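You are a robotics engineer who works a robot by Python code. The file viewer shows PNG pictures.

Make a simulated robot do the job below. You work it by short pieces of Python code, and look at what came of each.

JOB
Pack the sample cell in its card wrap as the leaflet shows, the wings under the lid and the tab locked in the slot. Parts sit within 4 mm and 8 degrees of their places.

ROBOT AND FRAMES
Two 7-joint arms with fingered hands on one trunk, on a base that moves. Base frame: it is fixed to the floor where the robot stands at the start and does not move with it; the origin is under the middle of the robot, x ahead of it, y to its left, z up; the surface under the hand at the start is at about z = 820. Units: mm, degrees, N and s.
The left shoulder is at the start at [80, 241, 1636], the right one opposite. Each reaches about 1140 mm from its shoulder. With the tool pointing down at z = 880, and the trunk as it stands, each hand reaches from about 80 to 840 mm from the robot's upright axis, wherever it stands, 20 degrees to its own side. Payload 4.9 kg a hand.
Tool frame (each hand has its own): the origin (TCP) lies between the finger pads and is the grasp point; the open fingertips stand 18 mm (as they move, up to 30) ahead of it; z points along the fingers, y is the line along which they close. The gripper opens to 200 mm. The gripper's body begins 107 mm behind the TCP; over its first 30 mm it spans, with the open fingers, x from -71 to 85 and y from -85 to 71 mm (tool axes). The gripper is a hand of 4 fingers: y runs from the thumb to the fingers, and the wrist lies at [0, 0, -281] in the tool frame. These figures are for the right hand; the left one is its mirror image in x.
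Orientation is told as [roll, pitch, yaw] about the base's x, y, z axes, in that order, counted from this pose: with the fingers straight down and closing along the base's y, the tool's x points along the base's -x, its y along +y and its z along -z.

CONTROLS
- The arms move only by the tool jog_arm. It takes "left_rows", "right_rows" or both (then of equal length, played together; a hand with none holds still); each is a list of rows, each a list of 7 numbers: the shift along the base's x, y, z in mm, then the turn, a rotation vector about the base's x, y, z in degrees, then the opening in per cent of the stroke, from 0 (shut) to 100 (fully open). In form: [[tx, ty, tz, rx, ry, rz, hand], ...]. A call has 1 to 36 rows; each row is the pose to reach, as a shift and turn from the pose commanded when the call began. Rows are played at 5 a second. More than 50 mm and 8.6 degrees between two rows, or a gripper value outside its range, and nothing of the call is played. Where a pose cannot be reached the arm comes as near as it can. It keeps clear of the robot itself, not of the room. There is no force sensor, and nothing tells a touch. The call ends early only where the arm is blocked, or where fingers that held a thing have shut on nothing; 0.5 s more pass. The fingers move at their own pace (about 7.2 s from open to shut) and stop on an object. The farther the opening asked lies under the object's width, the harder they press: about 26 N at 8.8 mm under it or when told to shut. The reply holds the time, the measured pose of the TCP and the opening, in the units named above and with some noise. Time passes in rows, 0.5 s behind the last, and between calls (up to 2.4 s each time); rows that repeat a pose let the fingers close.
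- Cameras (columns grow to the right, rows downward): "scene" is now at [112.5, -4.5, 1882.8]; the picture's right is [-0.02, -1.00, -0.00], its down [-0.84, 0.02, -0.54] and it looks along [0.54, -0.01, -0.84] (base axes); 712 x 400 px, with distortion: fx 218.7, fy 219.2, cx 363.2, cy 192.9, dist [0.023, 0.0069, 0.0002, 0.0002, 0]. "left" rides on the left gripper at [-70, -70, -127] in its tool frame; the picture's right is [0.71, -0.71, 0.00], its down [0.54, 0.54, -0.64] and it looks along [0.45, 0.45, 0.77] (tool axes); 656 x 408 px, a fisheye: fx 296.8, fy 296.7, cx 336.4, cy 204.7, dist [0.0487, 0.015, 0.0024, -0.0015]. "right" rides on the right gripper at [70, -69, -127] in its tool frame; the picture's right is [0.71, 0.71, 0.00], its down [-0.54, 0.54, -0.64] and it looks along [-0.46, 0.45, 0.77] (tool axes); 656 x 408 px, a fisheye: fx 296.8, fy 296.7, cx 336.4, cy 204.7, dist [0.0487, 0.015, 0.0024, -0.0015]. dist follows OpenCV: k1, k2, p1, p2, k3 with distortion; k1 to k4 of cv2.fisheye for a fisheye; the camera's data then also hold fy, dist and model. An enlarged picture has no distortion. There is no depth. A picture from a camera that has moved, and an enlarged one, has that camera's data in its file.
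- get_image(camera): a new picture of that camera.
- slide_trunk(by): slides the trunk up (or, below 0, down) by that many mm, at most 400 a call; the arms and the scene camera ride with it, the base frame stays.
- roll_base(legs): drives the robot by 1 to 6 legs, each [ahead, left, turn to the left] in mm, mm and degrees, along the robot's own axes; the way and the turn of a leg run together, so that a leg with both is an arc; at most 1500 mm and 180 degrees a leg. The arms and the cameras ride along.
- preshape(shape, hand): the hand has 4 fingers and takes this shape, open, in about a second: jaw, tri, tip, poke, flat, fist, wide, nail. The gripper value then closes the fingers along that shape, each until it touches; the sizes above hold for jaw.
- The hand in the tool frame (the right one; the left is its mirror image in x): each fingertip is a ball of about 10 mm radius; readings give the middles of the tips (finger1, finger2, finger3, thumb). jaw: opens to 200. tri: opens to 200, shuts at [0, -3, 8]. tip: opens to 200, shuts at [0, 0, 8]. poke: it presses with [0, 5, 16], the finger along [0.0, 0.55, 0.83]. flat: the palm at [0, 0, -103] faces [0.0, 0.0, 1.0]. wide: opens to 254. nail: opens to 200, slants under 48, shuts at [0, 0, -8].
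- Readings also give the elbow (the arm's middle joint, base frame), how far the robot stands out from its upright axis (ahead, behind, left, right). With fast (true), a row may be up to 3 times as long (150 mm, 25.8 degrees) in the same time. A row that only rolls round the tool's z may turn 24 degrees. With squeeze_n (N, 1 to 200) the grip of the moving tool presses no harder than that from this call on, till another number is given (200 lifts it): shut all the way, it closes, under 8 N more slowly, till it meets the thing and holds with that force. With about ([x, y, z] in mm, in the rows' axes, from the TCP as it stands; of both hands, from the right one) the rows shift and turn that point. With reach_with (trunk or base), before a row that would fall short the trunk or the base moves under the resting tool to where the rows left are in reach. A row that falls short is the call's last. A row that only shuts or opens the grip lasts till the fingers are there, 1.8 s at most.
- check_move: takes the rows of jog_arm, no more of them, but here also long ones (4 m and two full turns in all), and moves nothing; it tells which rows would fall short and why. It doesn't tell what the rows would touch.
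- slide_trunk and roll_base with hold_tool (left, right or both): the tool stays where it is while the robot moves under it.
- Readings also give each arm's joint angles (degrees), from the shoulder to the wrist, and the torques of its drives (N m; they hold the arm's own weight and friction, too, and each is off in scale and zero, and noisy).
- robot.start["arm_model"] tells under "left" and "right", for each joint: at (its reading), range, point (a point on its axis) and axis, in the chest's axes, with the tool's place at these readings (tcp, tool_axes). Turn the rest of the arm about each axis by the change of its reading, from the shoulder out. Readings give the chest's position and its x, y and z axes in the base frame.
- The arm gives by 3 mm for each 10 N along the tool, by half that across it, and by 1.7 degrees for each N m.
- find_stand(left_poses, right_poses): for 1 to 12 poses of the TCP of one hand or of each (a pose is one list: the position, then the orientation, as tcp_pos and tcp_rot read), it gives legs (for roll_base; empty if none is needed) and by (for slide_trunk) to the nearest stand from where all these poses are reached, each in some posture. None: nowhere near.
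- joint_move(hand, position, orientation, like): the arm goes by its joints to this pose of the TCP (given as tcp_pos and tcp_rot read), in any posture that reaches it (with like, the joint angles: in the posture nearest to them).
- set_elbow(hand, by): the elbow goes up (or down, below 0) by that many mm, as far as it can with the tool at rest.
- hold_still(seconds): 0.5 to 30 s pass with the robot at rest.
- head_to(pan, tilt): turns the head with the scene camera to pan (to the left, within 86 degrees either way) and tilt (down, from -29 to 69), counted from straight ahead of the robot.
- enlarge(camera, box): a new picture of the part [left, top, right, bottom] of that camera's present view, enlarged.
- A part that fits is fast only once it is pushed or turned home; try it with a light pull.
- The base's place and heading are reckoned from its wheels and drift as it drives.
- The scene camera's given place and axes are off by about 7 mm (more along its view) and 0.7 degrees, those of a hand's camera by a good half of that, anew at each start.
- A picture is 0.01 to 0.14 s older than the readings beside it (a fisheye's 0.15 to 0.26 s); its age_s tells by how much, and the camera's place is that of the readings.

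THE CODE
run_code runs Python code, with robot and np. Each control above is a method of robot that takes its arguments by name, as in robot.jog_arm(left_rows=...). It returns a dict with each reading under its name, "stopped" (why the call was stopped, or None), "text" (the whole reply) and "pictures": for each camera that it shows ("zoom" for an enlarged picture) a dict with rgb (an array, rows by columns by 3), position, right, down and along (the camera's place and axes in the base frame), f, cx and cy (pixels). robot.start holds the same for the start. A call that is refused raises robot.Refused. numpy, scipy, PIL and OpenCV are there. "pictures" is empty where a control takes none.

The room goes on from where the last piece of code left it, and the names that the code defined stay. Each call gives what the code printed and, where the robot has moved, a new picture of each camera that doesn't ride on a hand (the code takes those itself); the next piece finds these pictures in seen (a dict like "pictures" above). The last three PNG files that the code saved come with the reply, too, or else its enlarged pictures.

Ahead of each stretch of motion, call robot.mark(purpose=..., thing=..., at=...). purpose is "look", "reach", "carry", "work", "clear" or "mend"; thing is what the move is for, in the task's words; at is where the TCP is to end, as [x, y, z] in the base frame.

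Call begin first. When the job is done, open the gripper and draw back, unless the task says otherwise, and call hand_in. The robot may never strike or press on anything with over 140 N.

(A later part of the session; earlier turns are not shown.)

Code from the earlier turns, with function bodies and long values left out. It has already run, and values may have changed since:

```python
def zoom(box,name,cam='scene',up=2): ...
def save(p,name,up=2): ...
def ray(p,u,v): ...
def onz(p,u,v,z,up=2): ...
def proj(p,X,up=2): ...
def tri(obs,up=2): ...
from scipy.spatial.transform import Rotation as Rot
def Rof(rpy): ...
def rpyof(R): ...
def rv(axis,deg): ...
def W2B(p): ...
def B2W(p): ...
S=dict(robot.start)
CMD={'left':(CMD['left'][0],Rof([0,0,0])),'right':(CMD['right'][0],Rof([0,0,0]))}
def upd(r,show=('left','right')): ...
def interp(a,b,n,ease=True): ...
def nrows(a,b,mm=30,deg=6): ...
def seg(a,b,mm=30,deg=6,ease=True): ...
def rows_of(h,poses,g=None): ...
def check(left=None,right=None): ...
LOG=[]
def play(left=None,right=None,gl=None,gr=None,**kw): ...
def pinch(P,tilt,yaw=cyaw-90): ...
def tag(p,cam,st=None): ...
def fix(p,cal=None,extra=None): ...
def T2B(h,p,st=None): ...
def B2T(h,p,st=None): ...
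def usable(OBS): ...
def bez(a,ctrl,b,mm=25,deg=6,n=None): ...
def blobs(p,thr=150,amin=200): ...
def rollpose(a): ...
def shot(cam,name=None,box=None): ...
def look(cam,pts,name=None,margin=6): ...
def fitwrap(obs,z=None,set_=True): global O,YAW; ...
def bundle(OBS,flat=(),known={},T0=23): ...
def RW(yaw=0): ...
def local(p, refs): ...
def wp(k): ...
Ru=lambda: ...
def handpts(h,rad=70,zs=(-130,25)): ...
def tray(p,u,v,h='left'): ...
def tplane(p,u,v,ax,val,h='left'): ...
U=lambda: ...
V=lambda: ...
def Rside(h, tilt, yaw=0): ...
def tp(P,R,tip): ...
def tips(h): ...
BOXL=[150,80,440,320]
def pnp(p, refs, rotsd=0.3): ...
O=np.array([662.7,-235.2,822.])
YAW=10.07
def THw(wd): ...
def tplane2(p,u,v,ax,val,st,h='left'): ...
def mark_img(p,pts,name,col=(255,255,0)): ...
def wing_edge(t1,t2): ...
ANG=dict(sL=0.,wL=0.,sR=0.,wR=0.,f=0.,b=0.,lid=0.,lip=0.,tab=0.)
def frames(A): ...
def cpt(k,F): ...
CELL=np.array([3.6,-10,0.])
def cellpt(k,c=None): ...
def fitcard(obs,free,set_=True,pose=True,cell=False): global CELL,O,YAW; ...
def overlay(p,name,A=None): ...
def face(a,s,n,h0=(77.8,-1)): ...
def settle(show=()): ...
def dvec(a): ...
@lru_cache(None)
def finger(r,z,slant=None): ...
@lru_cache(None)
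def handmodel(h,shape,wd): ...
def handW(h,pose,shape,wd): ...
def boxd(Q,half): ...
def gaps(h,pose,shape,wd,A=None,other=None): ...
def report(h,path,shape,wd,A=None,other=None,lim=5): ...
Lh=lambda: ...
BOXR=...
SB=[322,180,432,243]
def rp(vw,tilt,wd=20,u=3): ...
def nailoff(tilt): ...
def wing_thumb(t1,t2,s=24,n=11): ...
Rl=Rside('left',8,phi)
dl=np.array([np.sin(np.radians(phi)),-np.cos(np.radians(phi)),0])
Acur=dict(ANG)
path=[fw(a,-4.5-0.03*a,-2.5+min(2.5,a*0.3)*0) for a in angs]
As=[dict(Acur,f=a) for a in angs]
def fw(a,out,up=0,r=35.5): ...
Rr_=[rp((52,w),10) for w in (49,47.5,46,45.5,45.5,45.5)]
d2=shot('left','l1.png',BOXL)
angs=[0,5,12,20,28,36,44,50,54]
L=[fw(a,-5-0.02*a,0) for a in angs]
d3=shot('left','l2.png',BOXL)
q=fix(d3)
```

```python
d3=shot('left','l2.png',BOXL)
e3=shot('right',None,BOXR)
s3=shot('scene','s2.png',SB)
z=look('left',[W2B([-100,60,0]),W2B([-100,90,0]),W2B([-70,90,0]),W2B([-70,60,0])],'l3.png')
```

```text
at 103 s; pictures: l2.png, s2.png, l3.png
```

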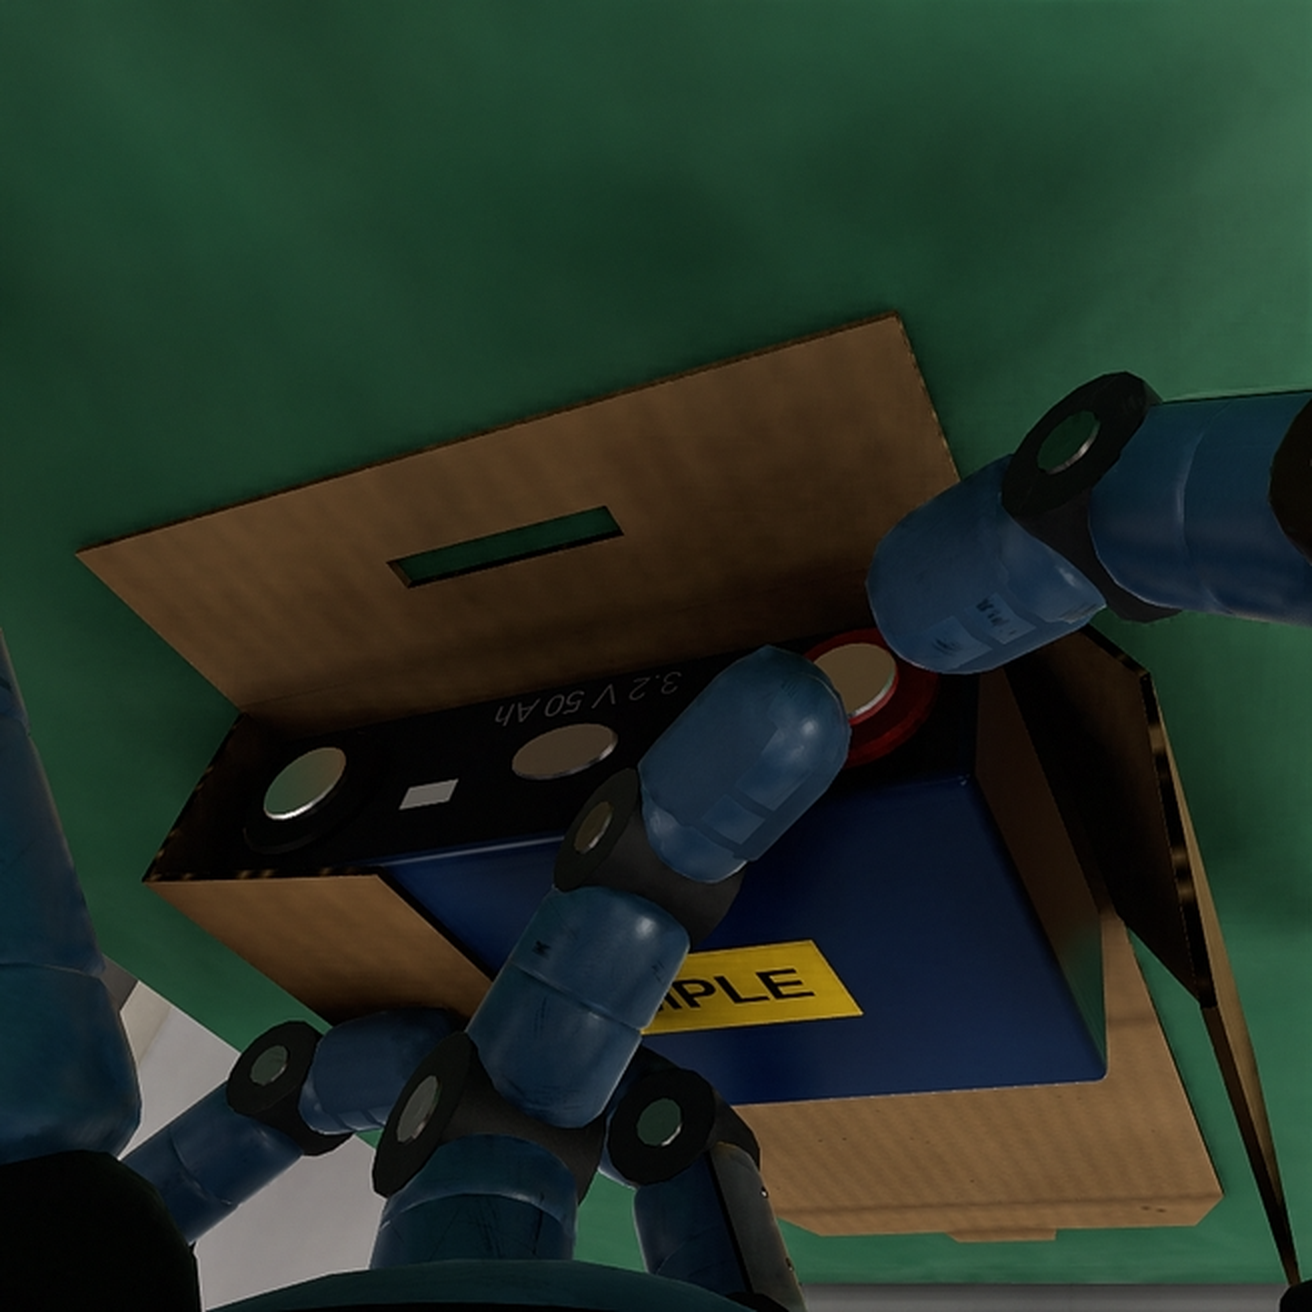

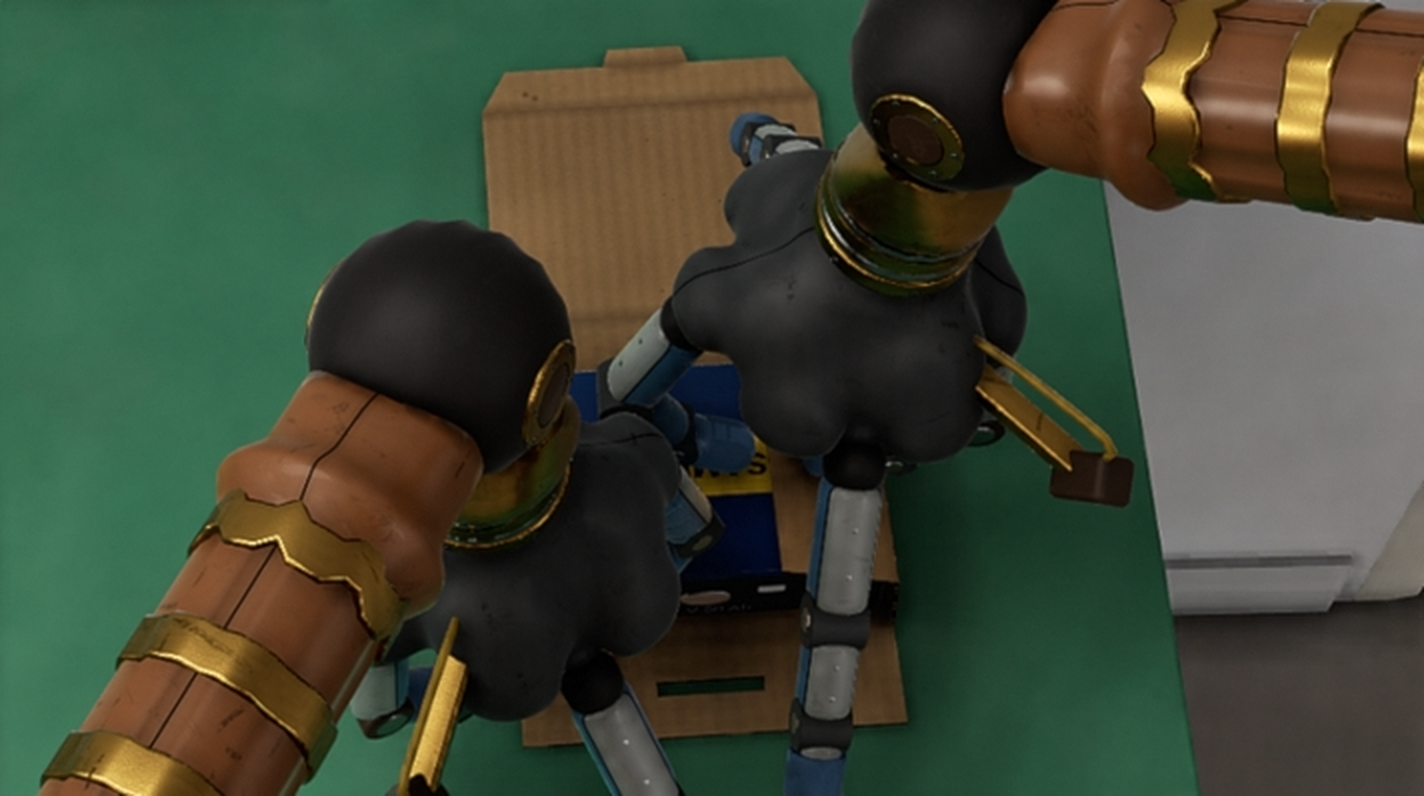

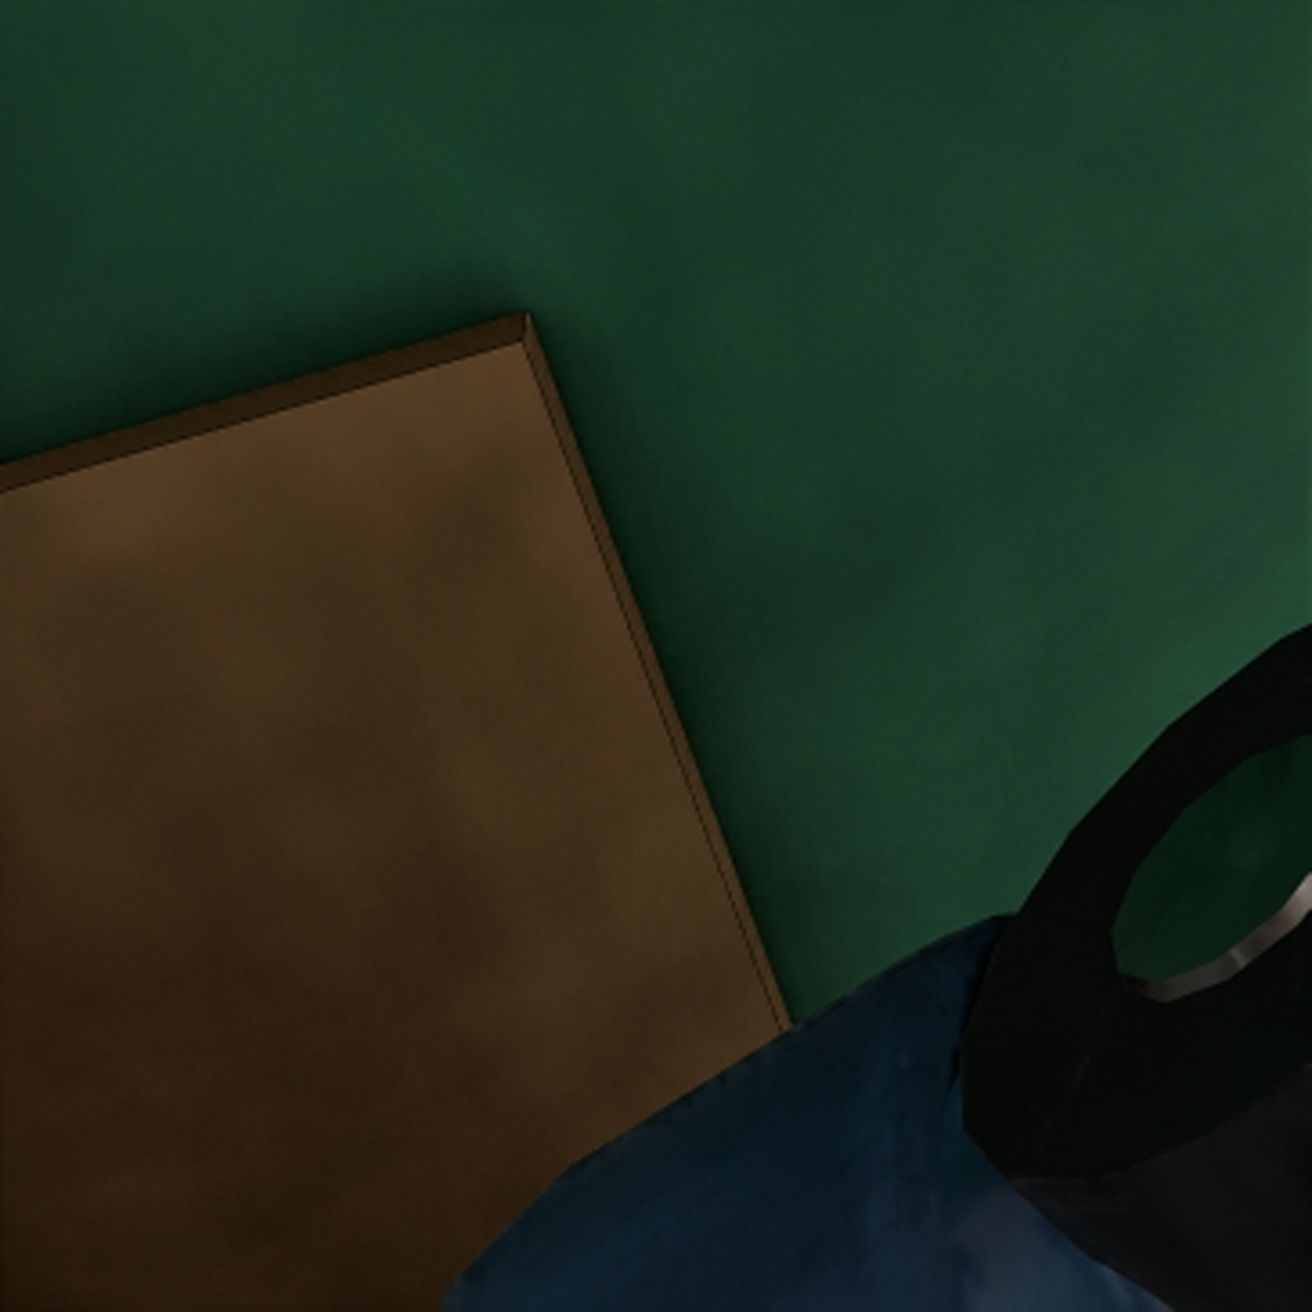

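```python
ANG.update(sR=92,wR=88)
obs=[('fL',z,(523,340)),('fL',d3,(894,318)),('fR',d3,(77,555)),('slot4',d3,(607,505)),('slot3',d3,(624,534)),('slot1',d3,(386,561)),('slot2',d3,(411,588)),
 ('slot1',e3,(996,53)),('slot2',e3,(954,91)),('slot4',e3,(1143,259)),('slot3',e3,(1107,289)),
 ('fL-',s3,(523,747)),('fR-',s3,(907,723)),('lipL',s3,(505,72)),('lipR',s3,(786,57)),('tabL',s3,(609,50)),('tabR',s3,(681,46)),('lidL',s3,(483,113)),('lidL',d3,(1223,1195)),('lipL',d3,(1200,1225)),('tabL',d3,(1055,1240)),
 ('lidL',e3,(315,1090)),('lipL',e3,(238,1114)),('wRf-',e3,(842,369)),('wRb-',e3,(360,775)),('wRf-',d3,(382,876)),('sLf.',d3,(1146,673)),('sLb.',d3,(1208,1005)),('lFL',d3,(811,940)),('lBL',d3,(863,1015)),('lFL',e3,(891,743))]
fitcard(obs,['f','sR','wR','sL'],cell=True)
print(O,YAW,ANG,CELL)
print(B2W(onz(fix(z),523,340,822)))
```

```text
pose d [-0.5 -2.   1.8] cell [ 5.  -0.1 -0.4] {'f': (1.8, 0.5), 'sR': (94.6, 0.4), 'wR': (84.0, 0.6), 'sL': (56.9, 0.5)} cam shifts {('left', 103.1): array([-0.4,  0.8, -2.2]), ('right', 103.1): array([-0.3,  1.9, -1. ]), ('scene', 103.1): array([ 0.1, -0.4,  0. ])} worst sLb. 23.1
[ 662.5 -235.4  822. ] 12.362640765940018 {'sL': np.float64(56.86258651354411), 'wL': np.float64(29.72527912946157), 'sR': np.float64(94.5911486821049), 'wR': np.float64(83.98483896558348), 'f': np.float64(1.828234646742016), 'b': 0.0, 'lid': 0.0, 'lip': 0.0, 'tab': 0.0} [ 5.  -0.1 -0.4]
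[-96.6  79.2   0. ]
at 103 s; pictures: none, as the robot has not moved
```

```python
obs=[o for o in obs if o[0]!='sLb.']
fitcard(obs,['f','sR','wR','sL'],cell=True)
print(O,YAW,ANG,CELL)
print(B2W(onz(fix(z),523,340,822)))
overlay(d3,'o1.png')
print(tips('left'),tips('right'))
```

```text
pose d [-0.   0.2 -0. ] cell [ 4.1 -0.4 -0. ] {'f': (0.8, 0.5), 'sR': (94.9, 0.4), 'wR': (84.8, 0.6), 'sL': (56.3, 0.6)} cam shifts {('left', 103.1): array([-1.1,  1.9,  0.2]), ('right', 103.1): array([-0.1,  1.7, -0.6]), ('scene', 103.1): array([ 0.2, -0.5,  0.1])} worst lipL 2.5
[ 662.5 -235.2  822. ] 12.354108413179352 {'sL': np.float64(56.34635677623846), 'wL': np.float64(29.72527912946157), 'sR': np.float64(94.9467647156895), 'wR': np.float64(84.81840100052628), 'f': np.float64(0.7663083624783003), 'b': 0.0, 'lid': 0.0, 'lip': 0.0, 'tab': 0.0} [ 4.1 -0.4 -0. ]
[-96.6  79.    0. ]
[array([-200.4,    7.5,   42.3]), array([-62.8,  53.9,  40.3]), array([ 60.8, 129.8,  44.3]), array([-77.2,  82.4,  36.2])] [array([-142.3,  -27.3,   58.1]), array([  3.2, -12. ,  56.6]), array([149. , -37. ,  58.7]), array([  2.4, -50.3,  50.1])]
at 103 s; pictures: o1.png
```

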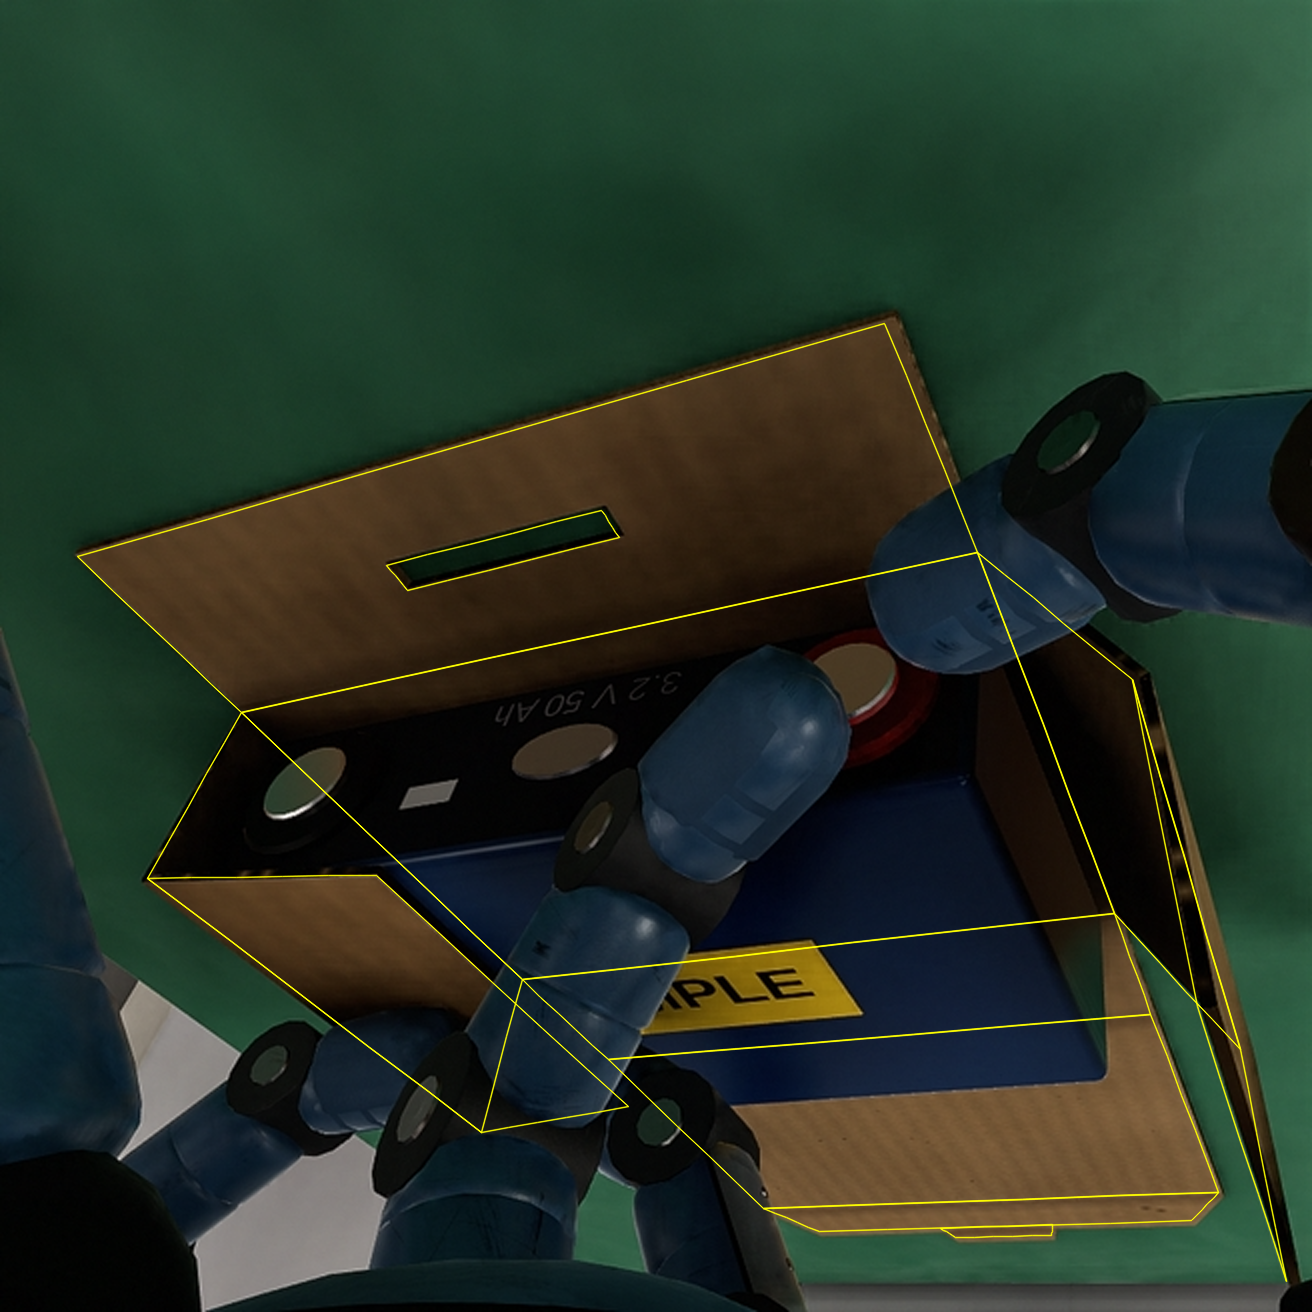

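```python
Rl=Rside('left',8,26); dl=np.array([np.sin(np.radians(26)),-np.cos(np.radians(26)),0])
def fw(a,out,up=0,r=36):
    c=np.array([-54.0-r*np.cos(np.radians(a)),79.2+out,-1+r*np.sin(np.radians(a))]); return tp(c-8.3*dl+[0,0,8.4+up],Rl,THw(12))
L=[fw(42,0),fw(25,4),fw(10,6),fw(0,6,1),fw(0,4,-1.5),fw(0,1,-2),fw(0,-2.5,-2),fw(0,-6,-2),fw(0,-8,-1)]
p0,R0=CMD['right']
Rr_=[(p0-[0,0,d],R0) for d in (2,4,6,8,10,11,11,11,11)]
report('left',L,'nail',13,None,('right',Rr_[-1],'nail',20),lim=3)
tauR0=[0.52,21.21,9.16,2.6,0.19,0.46,0.04]
robot.mark(purpose='mend',thing='front wall of the card wrap',at=list(map(float,L[-1][0])))
r=play(left=L,right=Rr_,squeeze_n=200)
e4=shot('right','r2.png',BOXR)
d4=shot('left','l1.png',BOXL)
print(tips('left'),tips('right'))
```

```text
left f3.prox-wL -5.2@8; th.tip-f -4.0@8; th.tip-table -2.7@7; th.dist-table -1.9@5; f2.tip-f -0.5@5; th.dist-f -0.2@8; f3.mid-wL 0.5@8; f2.tip-table 1.9@7; f2.dist-f 2.1@7
t 105.4 stopped: None
left pos [563.5, -186.0, 824.5] rot [7.3, 0.1, -141.5] w 14.6 err [-1.3  5.9  1.9]
  tips [[-143.5, 0.1, -11.5], [0.8, 16.1, -7.1], [144.9, 0.6, -13.0], [0.3, -19.3, -6.2]]
  q [-12.9, 4.6, -15.9, 78.7, 5.2, -76.9, -33.4] tau [-3.91, 9.52, -2.55, 10.88, 5.33, 2.38, -0.37] elbow [159.0, -28.5, 1194.7]
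right pos [673.6, -264.5, 864.3] rot [8.9, -0.1, 10.2] w 22.7 err [ 2.4 -1.5 12.3]
  tips [[145.3, -0.6, -13.0], [0.4, 19.1, -7.9], [-146.2, -0.3, -13.1], [0.0, -18.0, -10.8]]
  q [35.3, 55.3, -115.8, 74.1, 64.8, -52.7, -38.2] tau [-3.32, 11.58, 3.09, -0.34, 0.22, 2.02, 0.03] elbow [499.9, -607.4, 1366.3]
[array([-203.1,  -13.5,   16.6]), array([-77.4,  59.2,  14. ]), array([ 28.4, 158.4,  12. ]), array([-98. ,  85.7,   2.7])] [array([-138.8,  -56.6,   50.1]), array([  1.6, -15.7,  55.9]), array([149.5, -14.5,  59. ]), array([  7.4, -51.3,  46.7])]
at 105 s; pictures: scene, r2.png, l1.png
```

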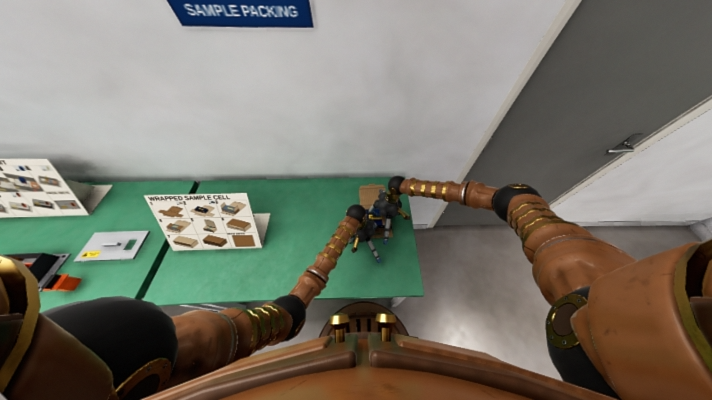

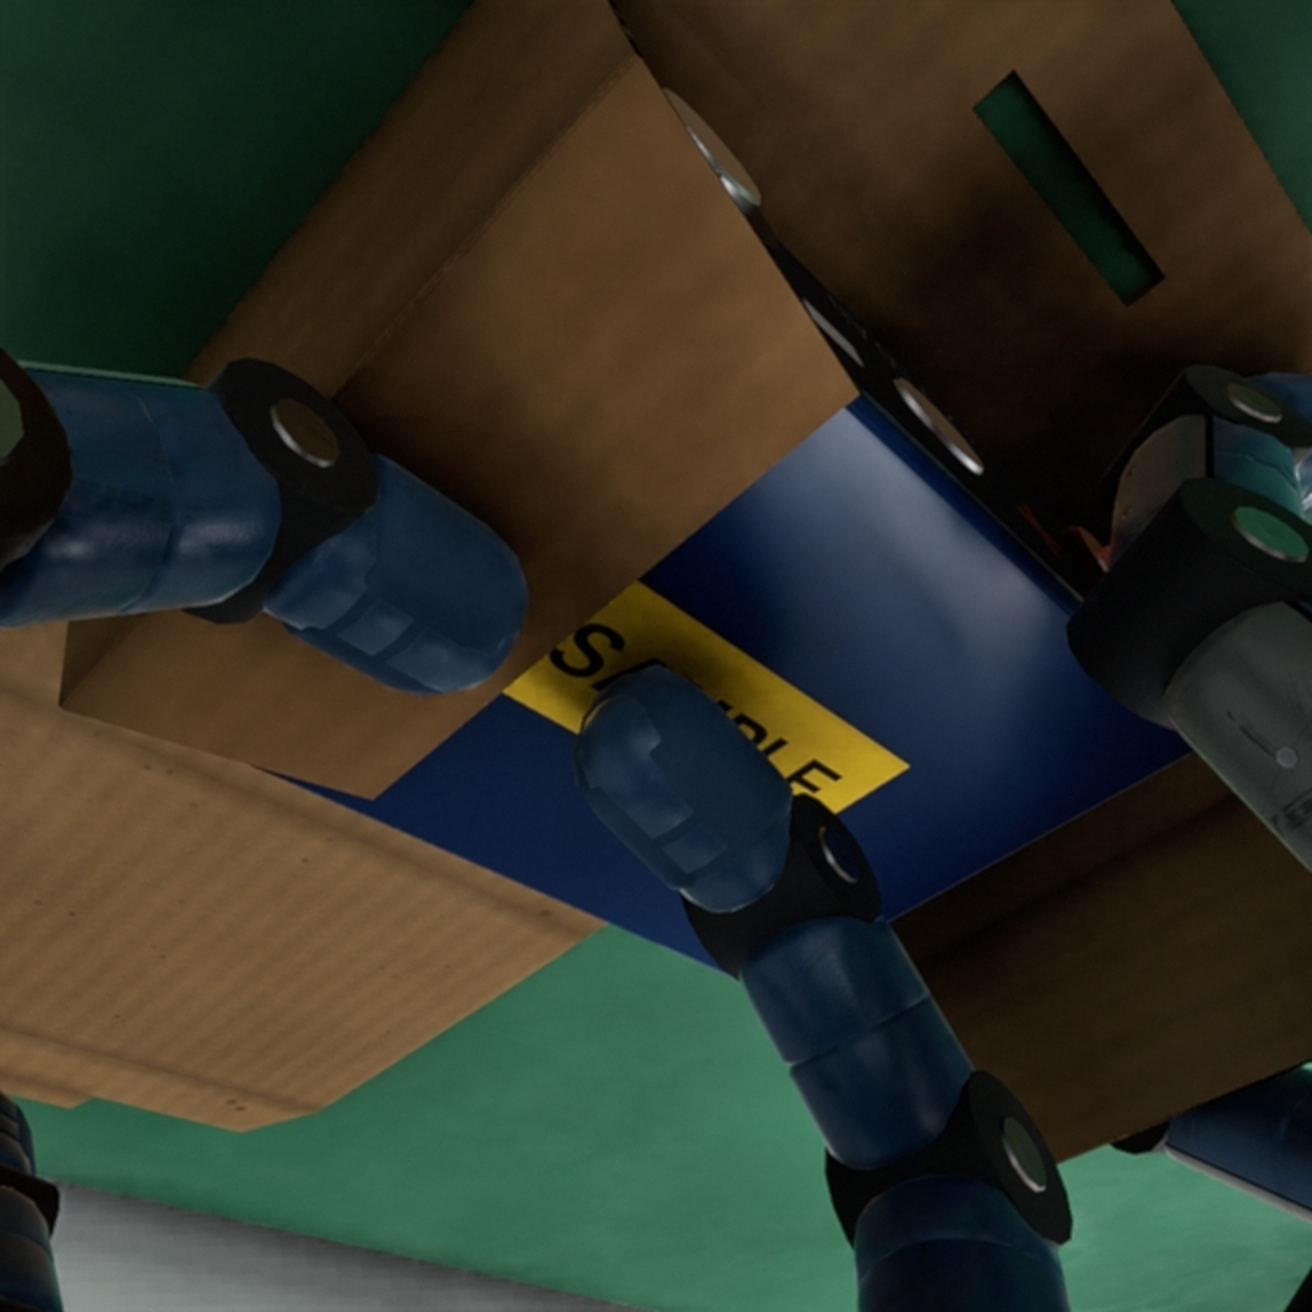

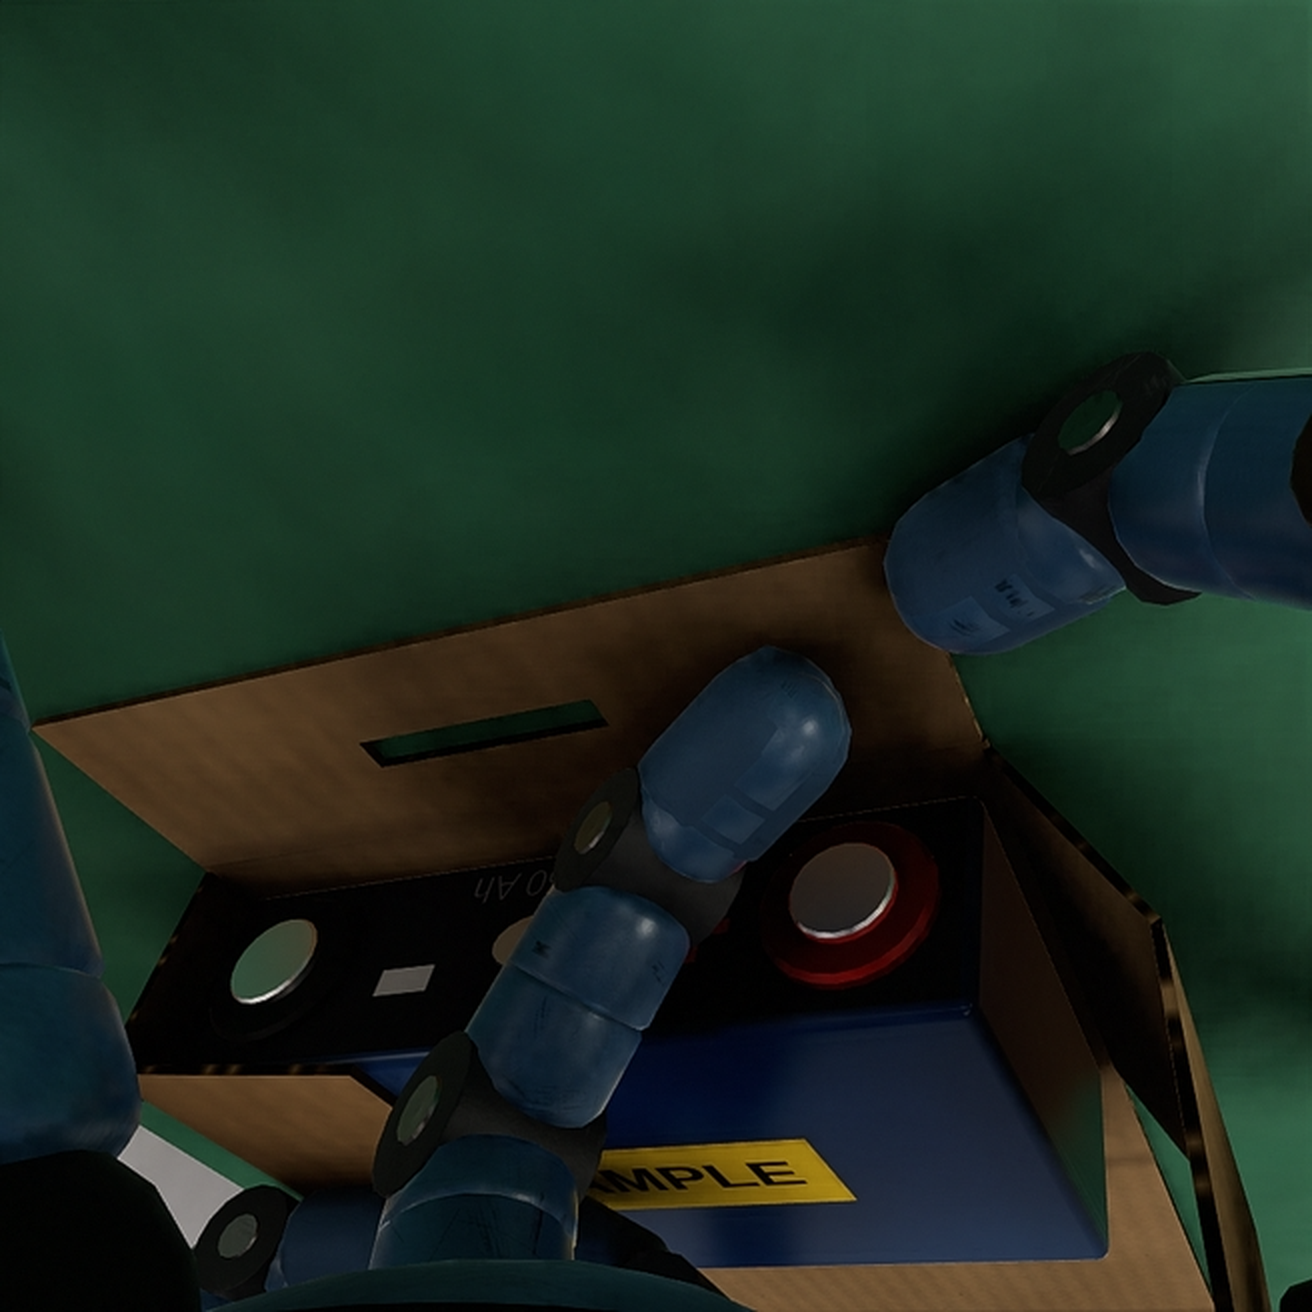

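```python
R0=np.diag([-1.,1,-1])
assert np.allclose(Rside('left',8,26),Rl)
print(tips('left'),tips('right'))
angs=[2,7,14,22,30,38,45,50]
L=[fw(a,-8.5-0.02*a,0) for a in angs]
report('left',L,'nail',13,[dict(ANG,f=a) for a in angs],('right',CMD['right'],'nail',20),lim=3)
robot.mark(purpose='work',thing='front wall of the card wrap',at=list(map(float,L[-1][0])))
r=play(left=L[:5])
d3=shot('left','l2.png',BOXL); q=fix(d3)
print(tips('left'),tips('right'))
e3=shot('right','r2.png',BOXR)
```

```text
[array([-215.6,    7.2,   13.7]), array([-78.8,  56.1,  11.6]), array([ 43.4, 134. ,  15.7]), array([-94.7,  87.3,   6.2])] [array([-140.7,  -28.1,   54.8]), array([  4.9, -13.3,  53.1]), array([150.6, -38.8,  55.5]), array([  3.9, -50.4,  50.2])]
left th.tip-f -7.2@7; f3.prox-wL -5.4@0; th.dist-f -2.3@7; f3.mid-wL -1.3@3; th.tip-table 0.5@0; th.dist-table 1.4@0; f2.tip-f 2.2@0; body-otherhand 13.7@7; f2.prox-otherhand 16.2@7
t 106.9 stopped: None
left pos [565.0, -187.9, 839.7] rot [7.4, -0.1, -141.5] w 12.4 err [-4.8  4.  -1.9]
  tips [[-143.5, 0.1, -11.5], [0.8, 16.1, -7.1], [144.9, 0.6, -13.0], [-0.4, -18.2, -5.9]]
  q [-12.8, 4.4, -15.9, 81.0, 5.3, -79.0, -33.3] tau [-2.11, 15.98, 0.32, 17.12, 4.36, 3.79, -0.59] elbow [149.6, -27.9, 1192.8]
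[array([-214.5,    5.1,   29.4]), array([-77.7,  53.9,  26.8]), array([ 44.5, 131.9,  30.4]), array([-93.7,  83.8,  21.2])] [array([-141.6,  -27. ,   56.5]), array([  4. , -12. ,  54.9]), array([149.7, -37.2,  57.6]), array([  3.1, -50.1,  51.5])]
at 108 s; pictures: scene, l2.png, r2.png
```

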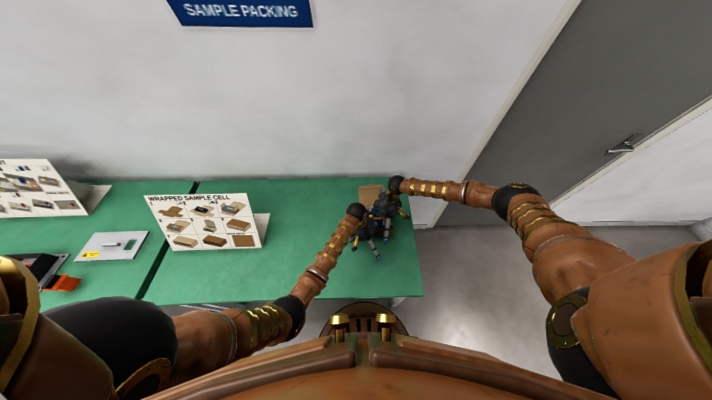

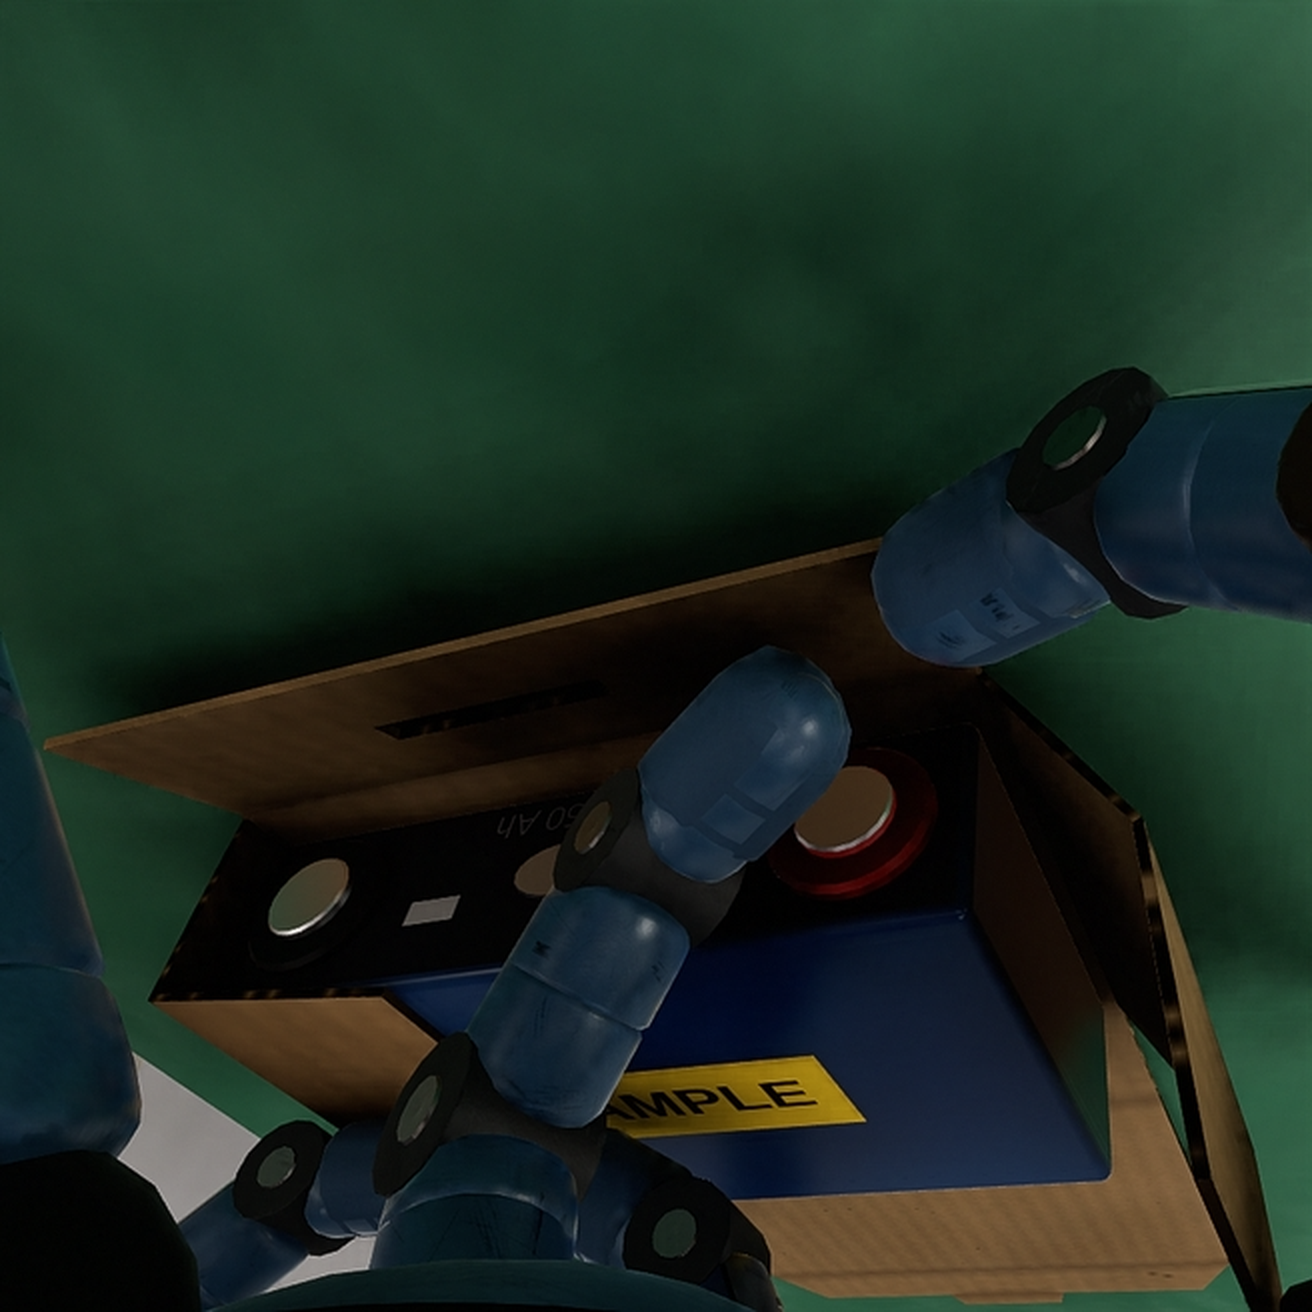

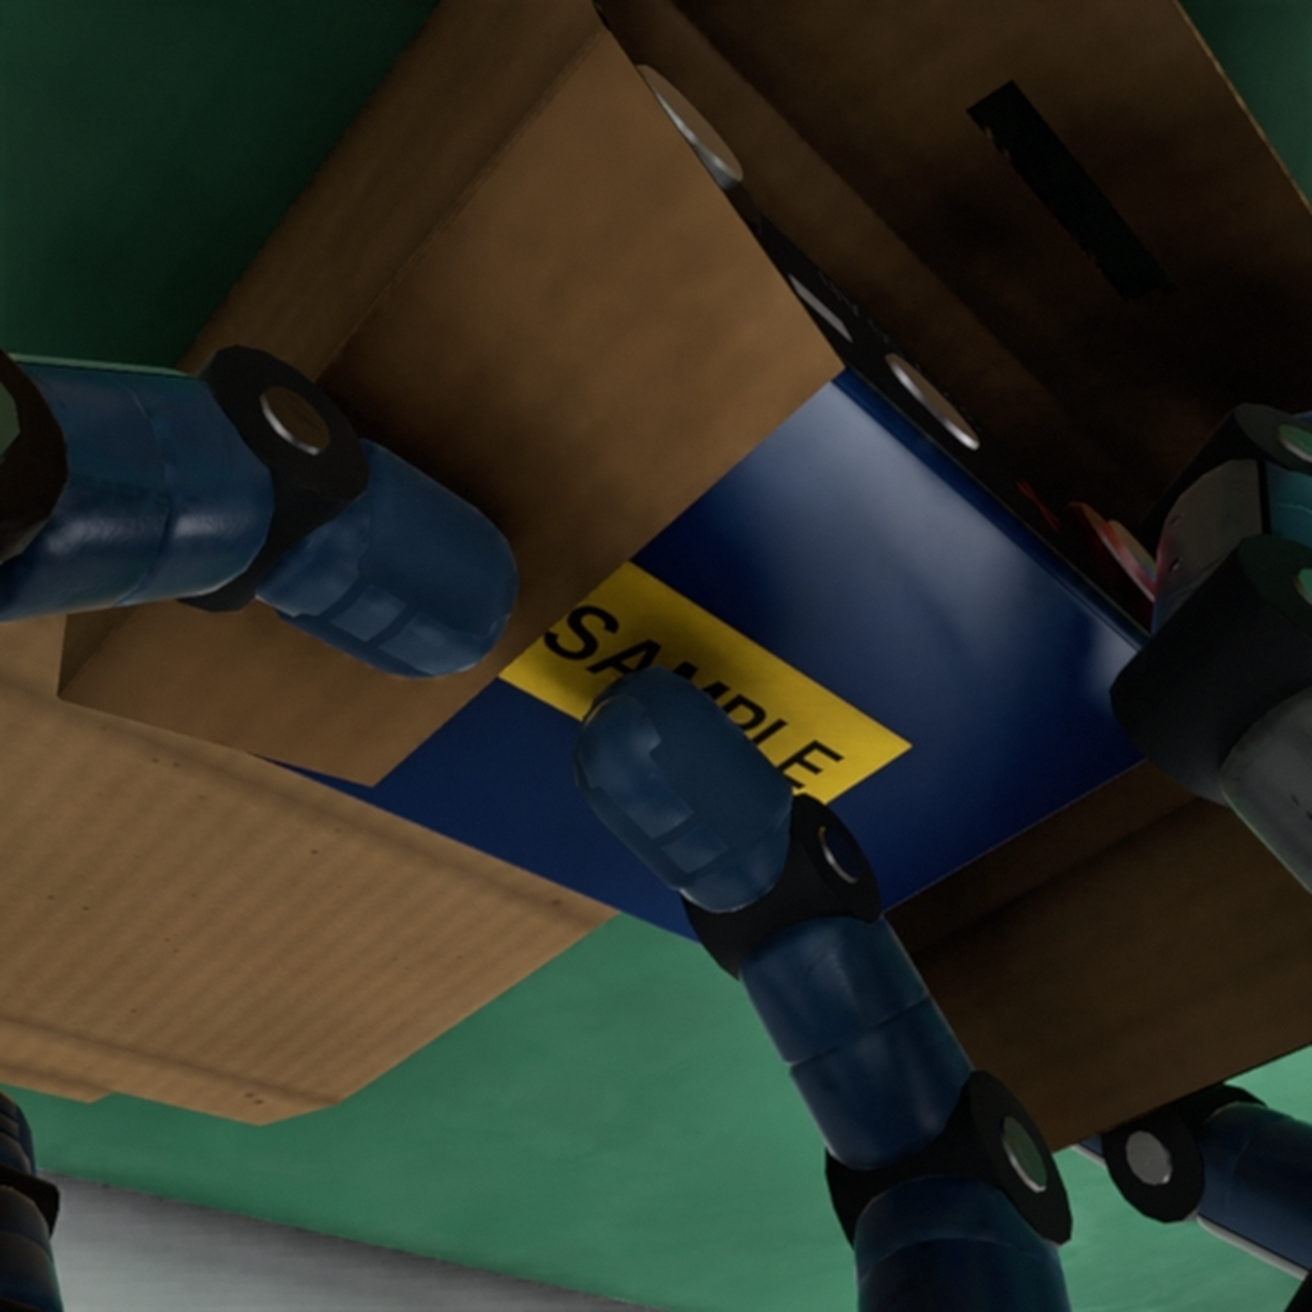

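```python
AM=robot.start['arm_model']
def jac(h,qd,St=None):
    St=St or S; m=AM[h]; P=[np.array(p,float) for p in m['point']]; A_=[np.array(a,float) for a in m['axis']]; t=np.array(m['tcp'],float)
    for i in range(7):
        Ri=Rot.from_rotvec(A_[i]/np.linalg.norm(A_[i])*np.radians(qd[i]-m['at'][i]))
        for j in range(i+1,7): P[j]=P[i]+Ri.apply(P[j]-P[i]); A_[j]=Ri.apply(A_[j])
        t=P[i]+Ri.apply(t-P[i])
    C=np.array(St['chest axes']).T
    return np.array([C@np.cross(A_[i],(t-P[i])/1000) for i in range(7)])
def force(h,tau0,St=None):
    St=St or S; J=jac(h,St[h+'_joint angles'],St); d=np.array(St[h+'_joint torques'])-tau0
    wts=np.array([1,.7,1,1,2,2,0]); f=np.linalg.lstsq(J*wts[:,None],d*wts,rcond=None)[0]
    return Ru().T@f, np.round(d-J@f,1)
tauL0=np.array([2.45,10.5,3.84,13.4,0.5,0.3,-0.53])
print('left',force('left',tauL0)); print('right',force('right',np.array(tauR0)))
for c_,s_ in LOG[-4:]:
    print(s_['clock'],'L',force('left',tauL0,s_)[0],'R',force('right',np.array(tauR0),s_)[0],s_['right_tcp_pos'],s_['right_fingertips'][3])
obs=[('fR',d3,(47,750)),('slot3',d3,(606,694)),('slot1',d3,(374,727)),('slot2',d3,(395,740)),('bFR',d3,(247,819)),('bFL',d3,(978,668)),
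 ('slot1',e3,(1012,80)),('slot2',e3,(966,109)),('slot4',e3,(1175,287)),('slot3',e3,(1130,300)),
 ('lidL',d3,(1233,1257)),('lipL',d3,(1204,1288)),('tabL',d3,(1062,1302)),
 ('lidL',e3,(337,1103)),('lipL',e3,(260,1125)),('wRf-',e3,(845,369)),('wRb-',e3,(375,786)),('wRf-',d3,(382,997)),('sLf.',d3,(1139,820)),('lFL',d3,(813,1055)),('lBL',d3,(866,1121)),('lFL',e3,(913,746))]
fitcard(obs,['f','sR','wR','sL'],cell=True,set_=False)
```

```text
left (array([  4.9, -15.8,  -2. ]), array([ 1. , -0.6,  1.2,  0.1,  0.9,  0.1, -0.1]))
right (array([  5.2,   7.2, -31.1]), array([-0. ,  0.1,  0.2, -0.7,  0.5,  0.1, -0. ]))
100.4 L [  1.7 -12.1 -11.3] R [-0.   2.9 -6. ] [671.3, -263.1, 867.3] [-0.5, -19.0, -7.9]
103.1 L [ 0.5 -0.1 -0.4] R [-0.3  1.3 -7. ] [671.7, -263.4, 867.6] [-0.1, -19.8, -7.9]
105.4 L [  0.4 -18.1 -12.7] R [  4.8   7.3 -26.9] [673.6, -264.5, 864.3] [0.0, -18.0, -10.8]
106.9 L [  4.9 -15.8  -2. ] R [  5.2   7.2 -31.1] [672.5, -263.4, 866.2] [-0.1, -19.1, -10.3]
pose d [-1.1 -0.9  1.6] cell [3.7 0.6 0.1] {'f': (20.9, 0.5), 'sR': (96.3, 0.4), 'wR': (83.3, 0.6), 'sL': (56.0, 0.6)} cam shifts {('left', 106.9): array([-0.6,  0.4, -1. ]), ('right', 106.9): array([ 0.6, -0.4, -0. ])} worst slot3 3.2
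at 108 s; pictures: none, as the robot has not moved
```

```python
fitcard(obs,['f','sR','wR','sL'],cell=True)
pc,Rc=CMD['left']; pa=np.array(S['left_tcp_pos'])
def dd(a,r=42,a0=21): return np.array([r*(np.cos(np.radians(a0))-np.cos(np.radians(a))),0,r*(np.sin(np.radians(a))-np.sin(np.radians(a0)))])
angs=[28,36,44,52,60,67,72]
L=[(pc+Ru()@(dd(a)+np.array([-1.5,-1,0])*min(1,(a-21)/20)),Rc) for a in angs]
La=[(pa+Ru()@dd(a),Rc) for a in angs]
report('left',La,'nail',13,[dict(ANG,f=a) for a in angs],('right',(np.array(S['right_tcp_pos']),CMD['right'][1]),'nail',20),lim=4)
report('left',L,'nail',13,[dict(ANG,f=a) for a in angs],('right',(np.array(S['right_tcp_pos']),CMD['right'][1]),'nail',20),lim=4)
```

```text
pose d [-1.1 -0.9  1.6] cell [3.7 0.6 0.1] {'f': (20.9, 0.5), 'sR': (96.3, 0.4), 'wR': (83.3, 0.6), 'sL': (56.0, 0.6)} cam shifts {('left', 106.9): array([-0.6,  0.4, -1. ]), ('right', 106.9): array([ 0.6, -0.4, -0. ])} worst slot3 3.2
left th.tip-f 2.5@2; f2.tip-cell 2.6@5; f2.dist-cell 3.8@4; body-otherhand 11.7@6; f2.prox-otherhand 14.1@6; f2.mid-otherhand 17.1@6
left f3.mid-wL 0.4@0; th.tip-f 1.7@6; f2.tip-cell 3.5@4; body-otherhand 5.3@6; f2.prox-otherhand 7.5@6; f2.mid-otherhand 16.6@6
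at 108 s; pictures: none, as the robot has not moved
```

```python
angs=[29,38,47,55,62]
L=[(pc+Ru()@(dd(a)+np.array([-1,-1,0])*min(1,(a-21)/20)),Rc) for a in angs]
robot.mark(purpose='work',thing='front wall of the card wrap',at=list(map(float,L[-1][0])))
r=play(left=L)
d3=shot('left','l2.png',BOXL)
print(tips('left'),tips('right')); print('left',force('left',tauL0)); print('right',force('right',np.array(tauR0)))
e3=shot('right','r2.png',BOXR)
```

```text
t 109.8 stopped: None
left pos [588.1, -189.4, 863.0] rot [7.9, 0.0, -141.6] w 12.9 err [ 0.1 -1.  -0.7]
  tips [[-143.5, 0.1, -11.5], [0.8, 16.1, -7.1], [144.9, 0.6, -13.0], [-0.2, -15.6, -7.8]]
  q [-12.7, 6.6, -15.7, 81.7, 6.1, -81.5, -33.3] tau [2.26, 13.36, 3.92, 13.12, 0.38, 0.18, -0.47] elbow [171.7, -26.0, 1197.9]
[array([-191.2,    5.2,   52.4]), array([-53. ,  49.9,  50.2]), array([ 71.5, 124.3,  54. ]), array([-67. ,  78.2,  46.6])] [array([-140.9,  -22.1,   56.4]), array([  5.1, -11.5,  55.1]), array([150. , -41. ,  58.1]), array([  2.9, -50.4,  49.9])]
left (array([ 0.7, -0. ,  1.1]), array([-0.4,  1.8, -0.1, -0.9, -0. , -0.3,  0.1]))
right (array([  3.9,   4.5, -30.2]), array([ 0.7, -0.4,  0.1, -0. ,  0.2,  0.2, -0. ]))
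at 110 s; pictures: scene, l2.png, r2.png
```

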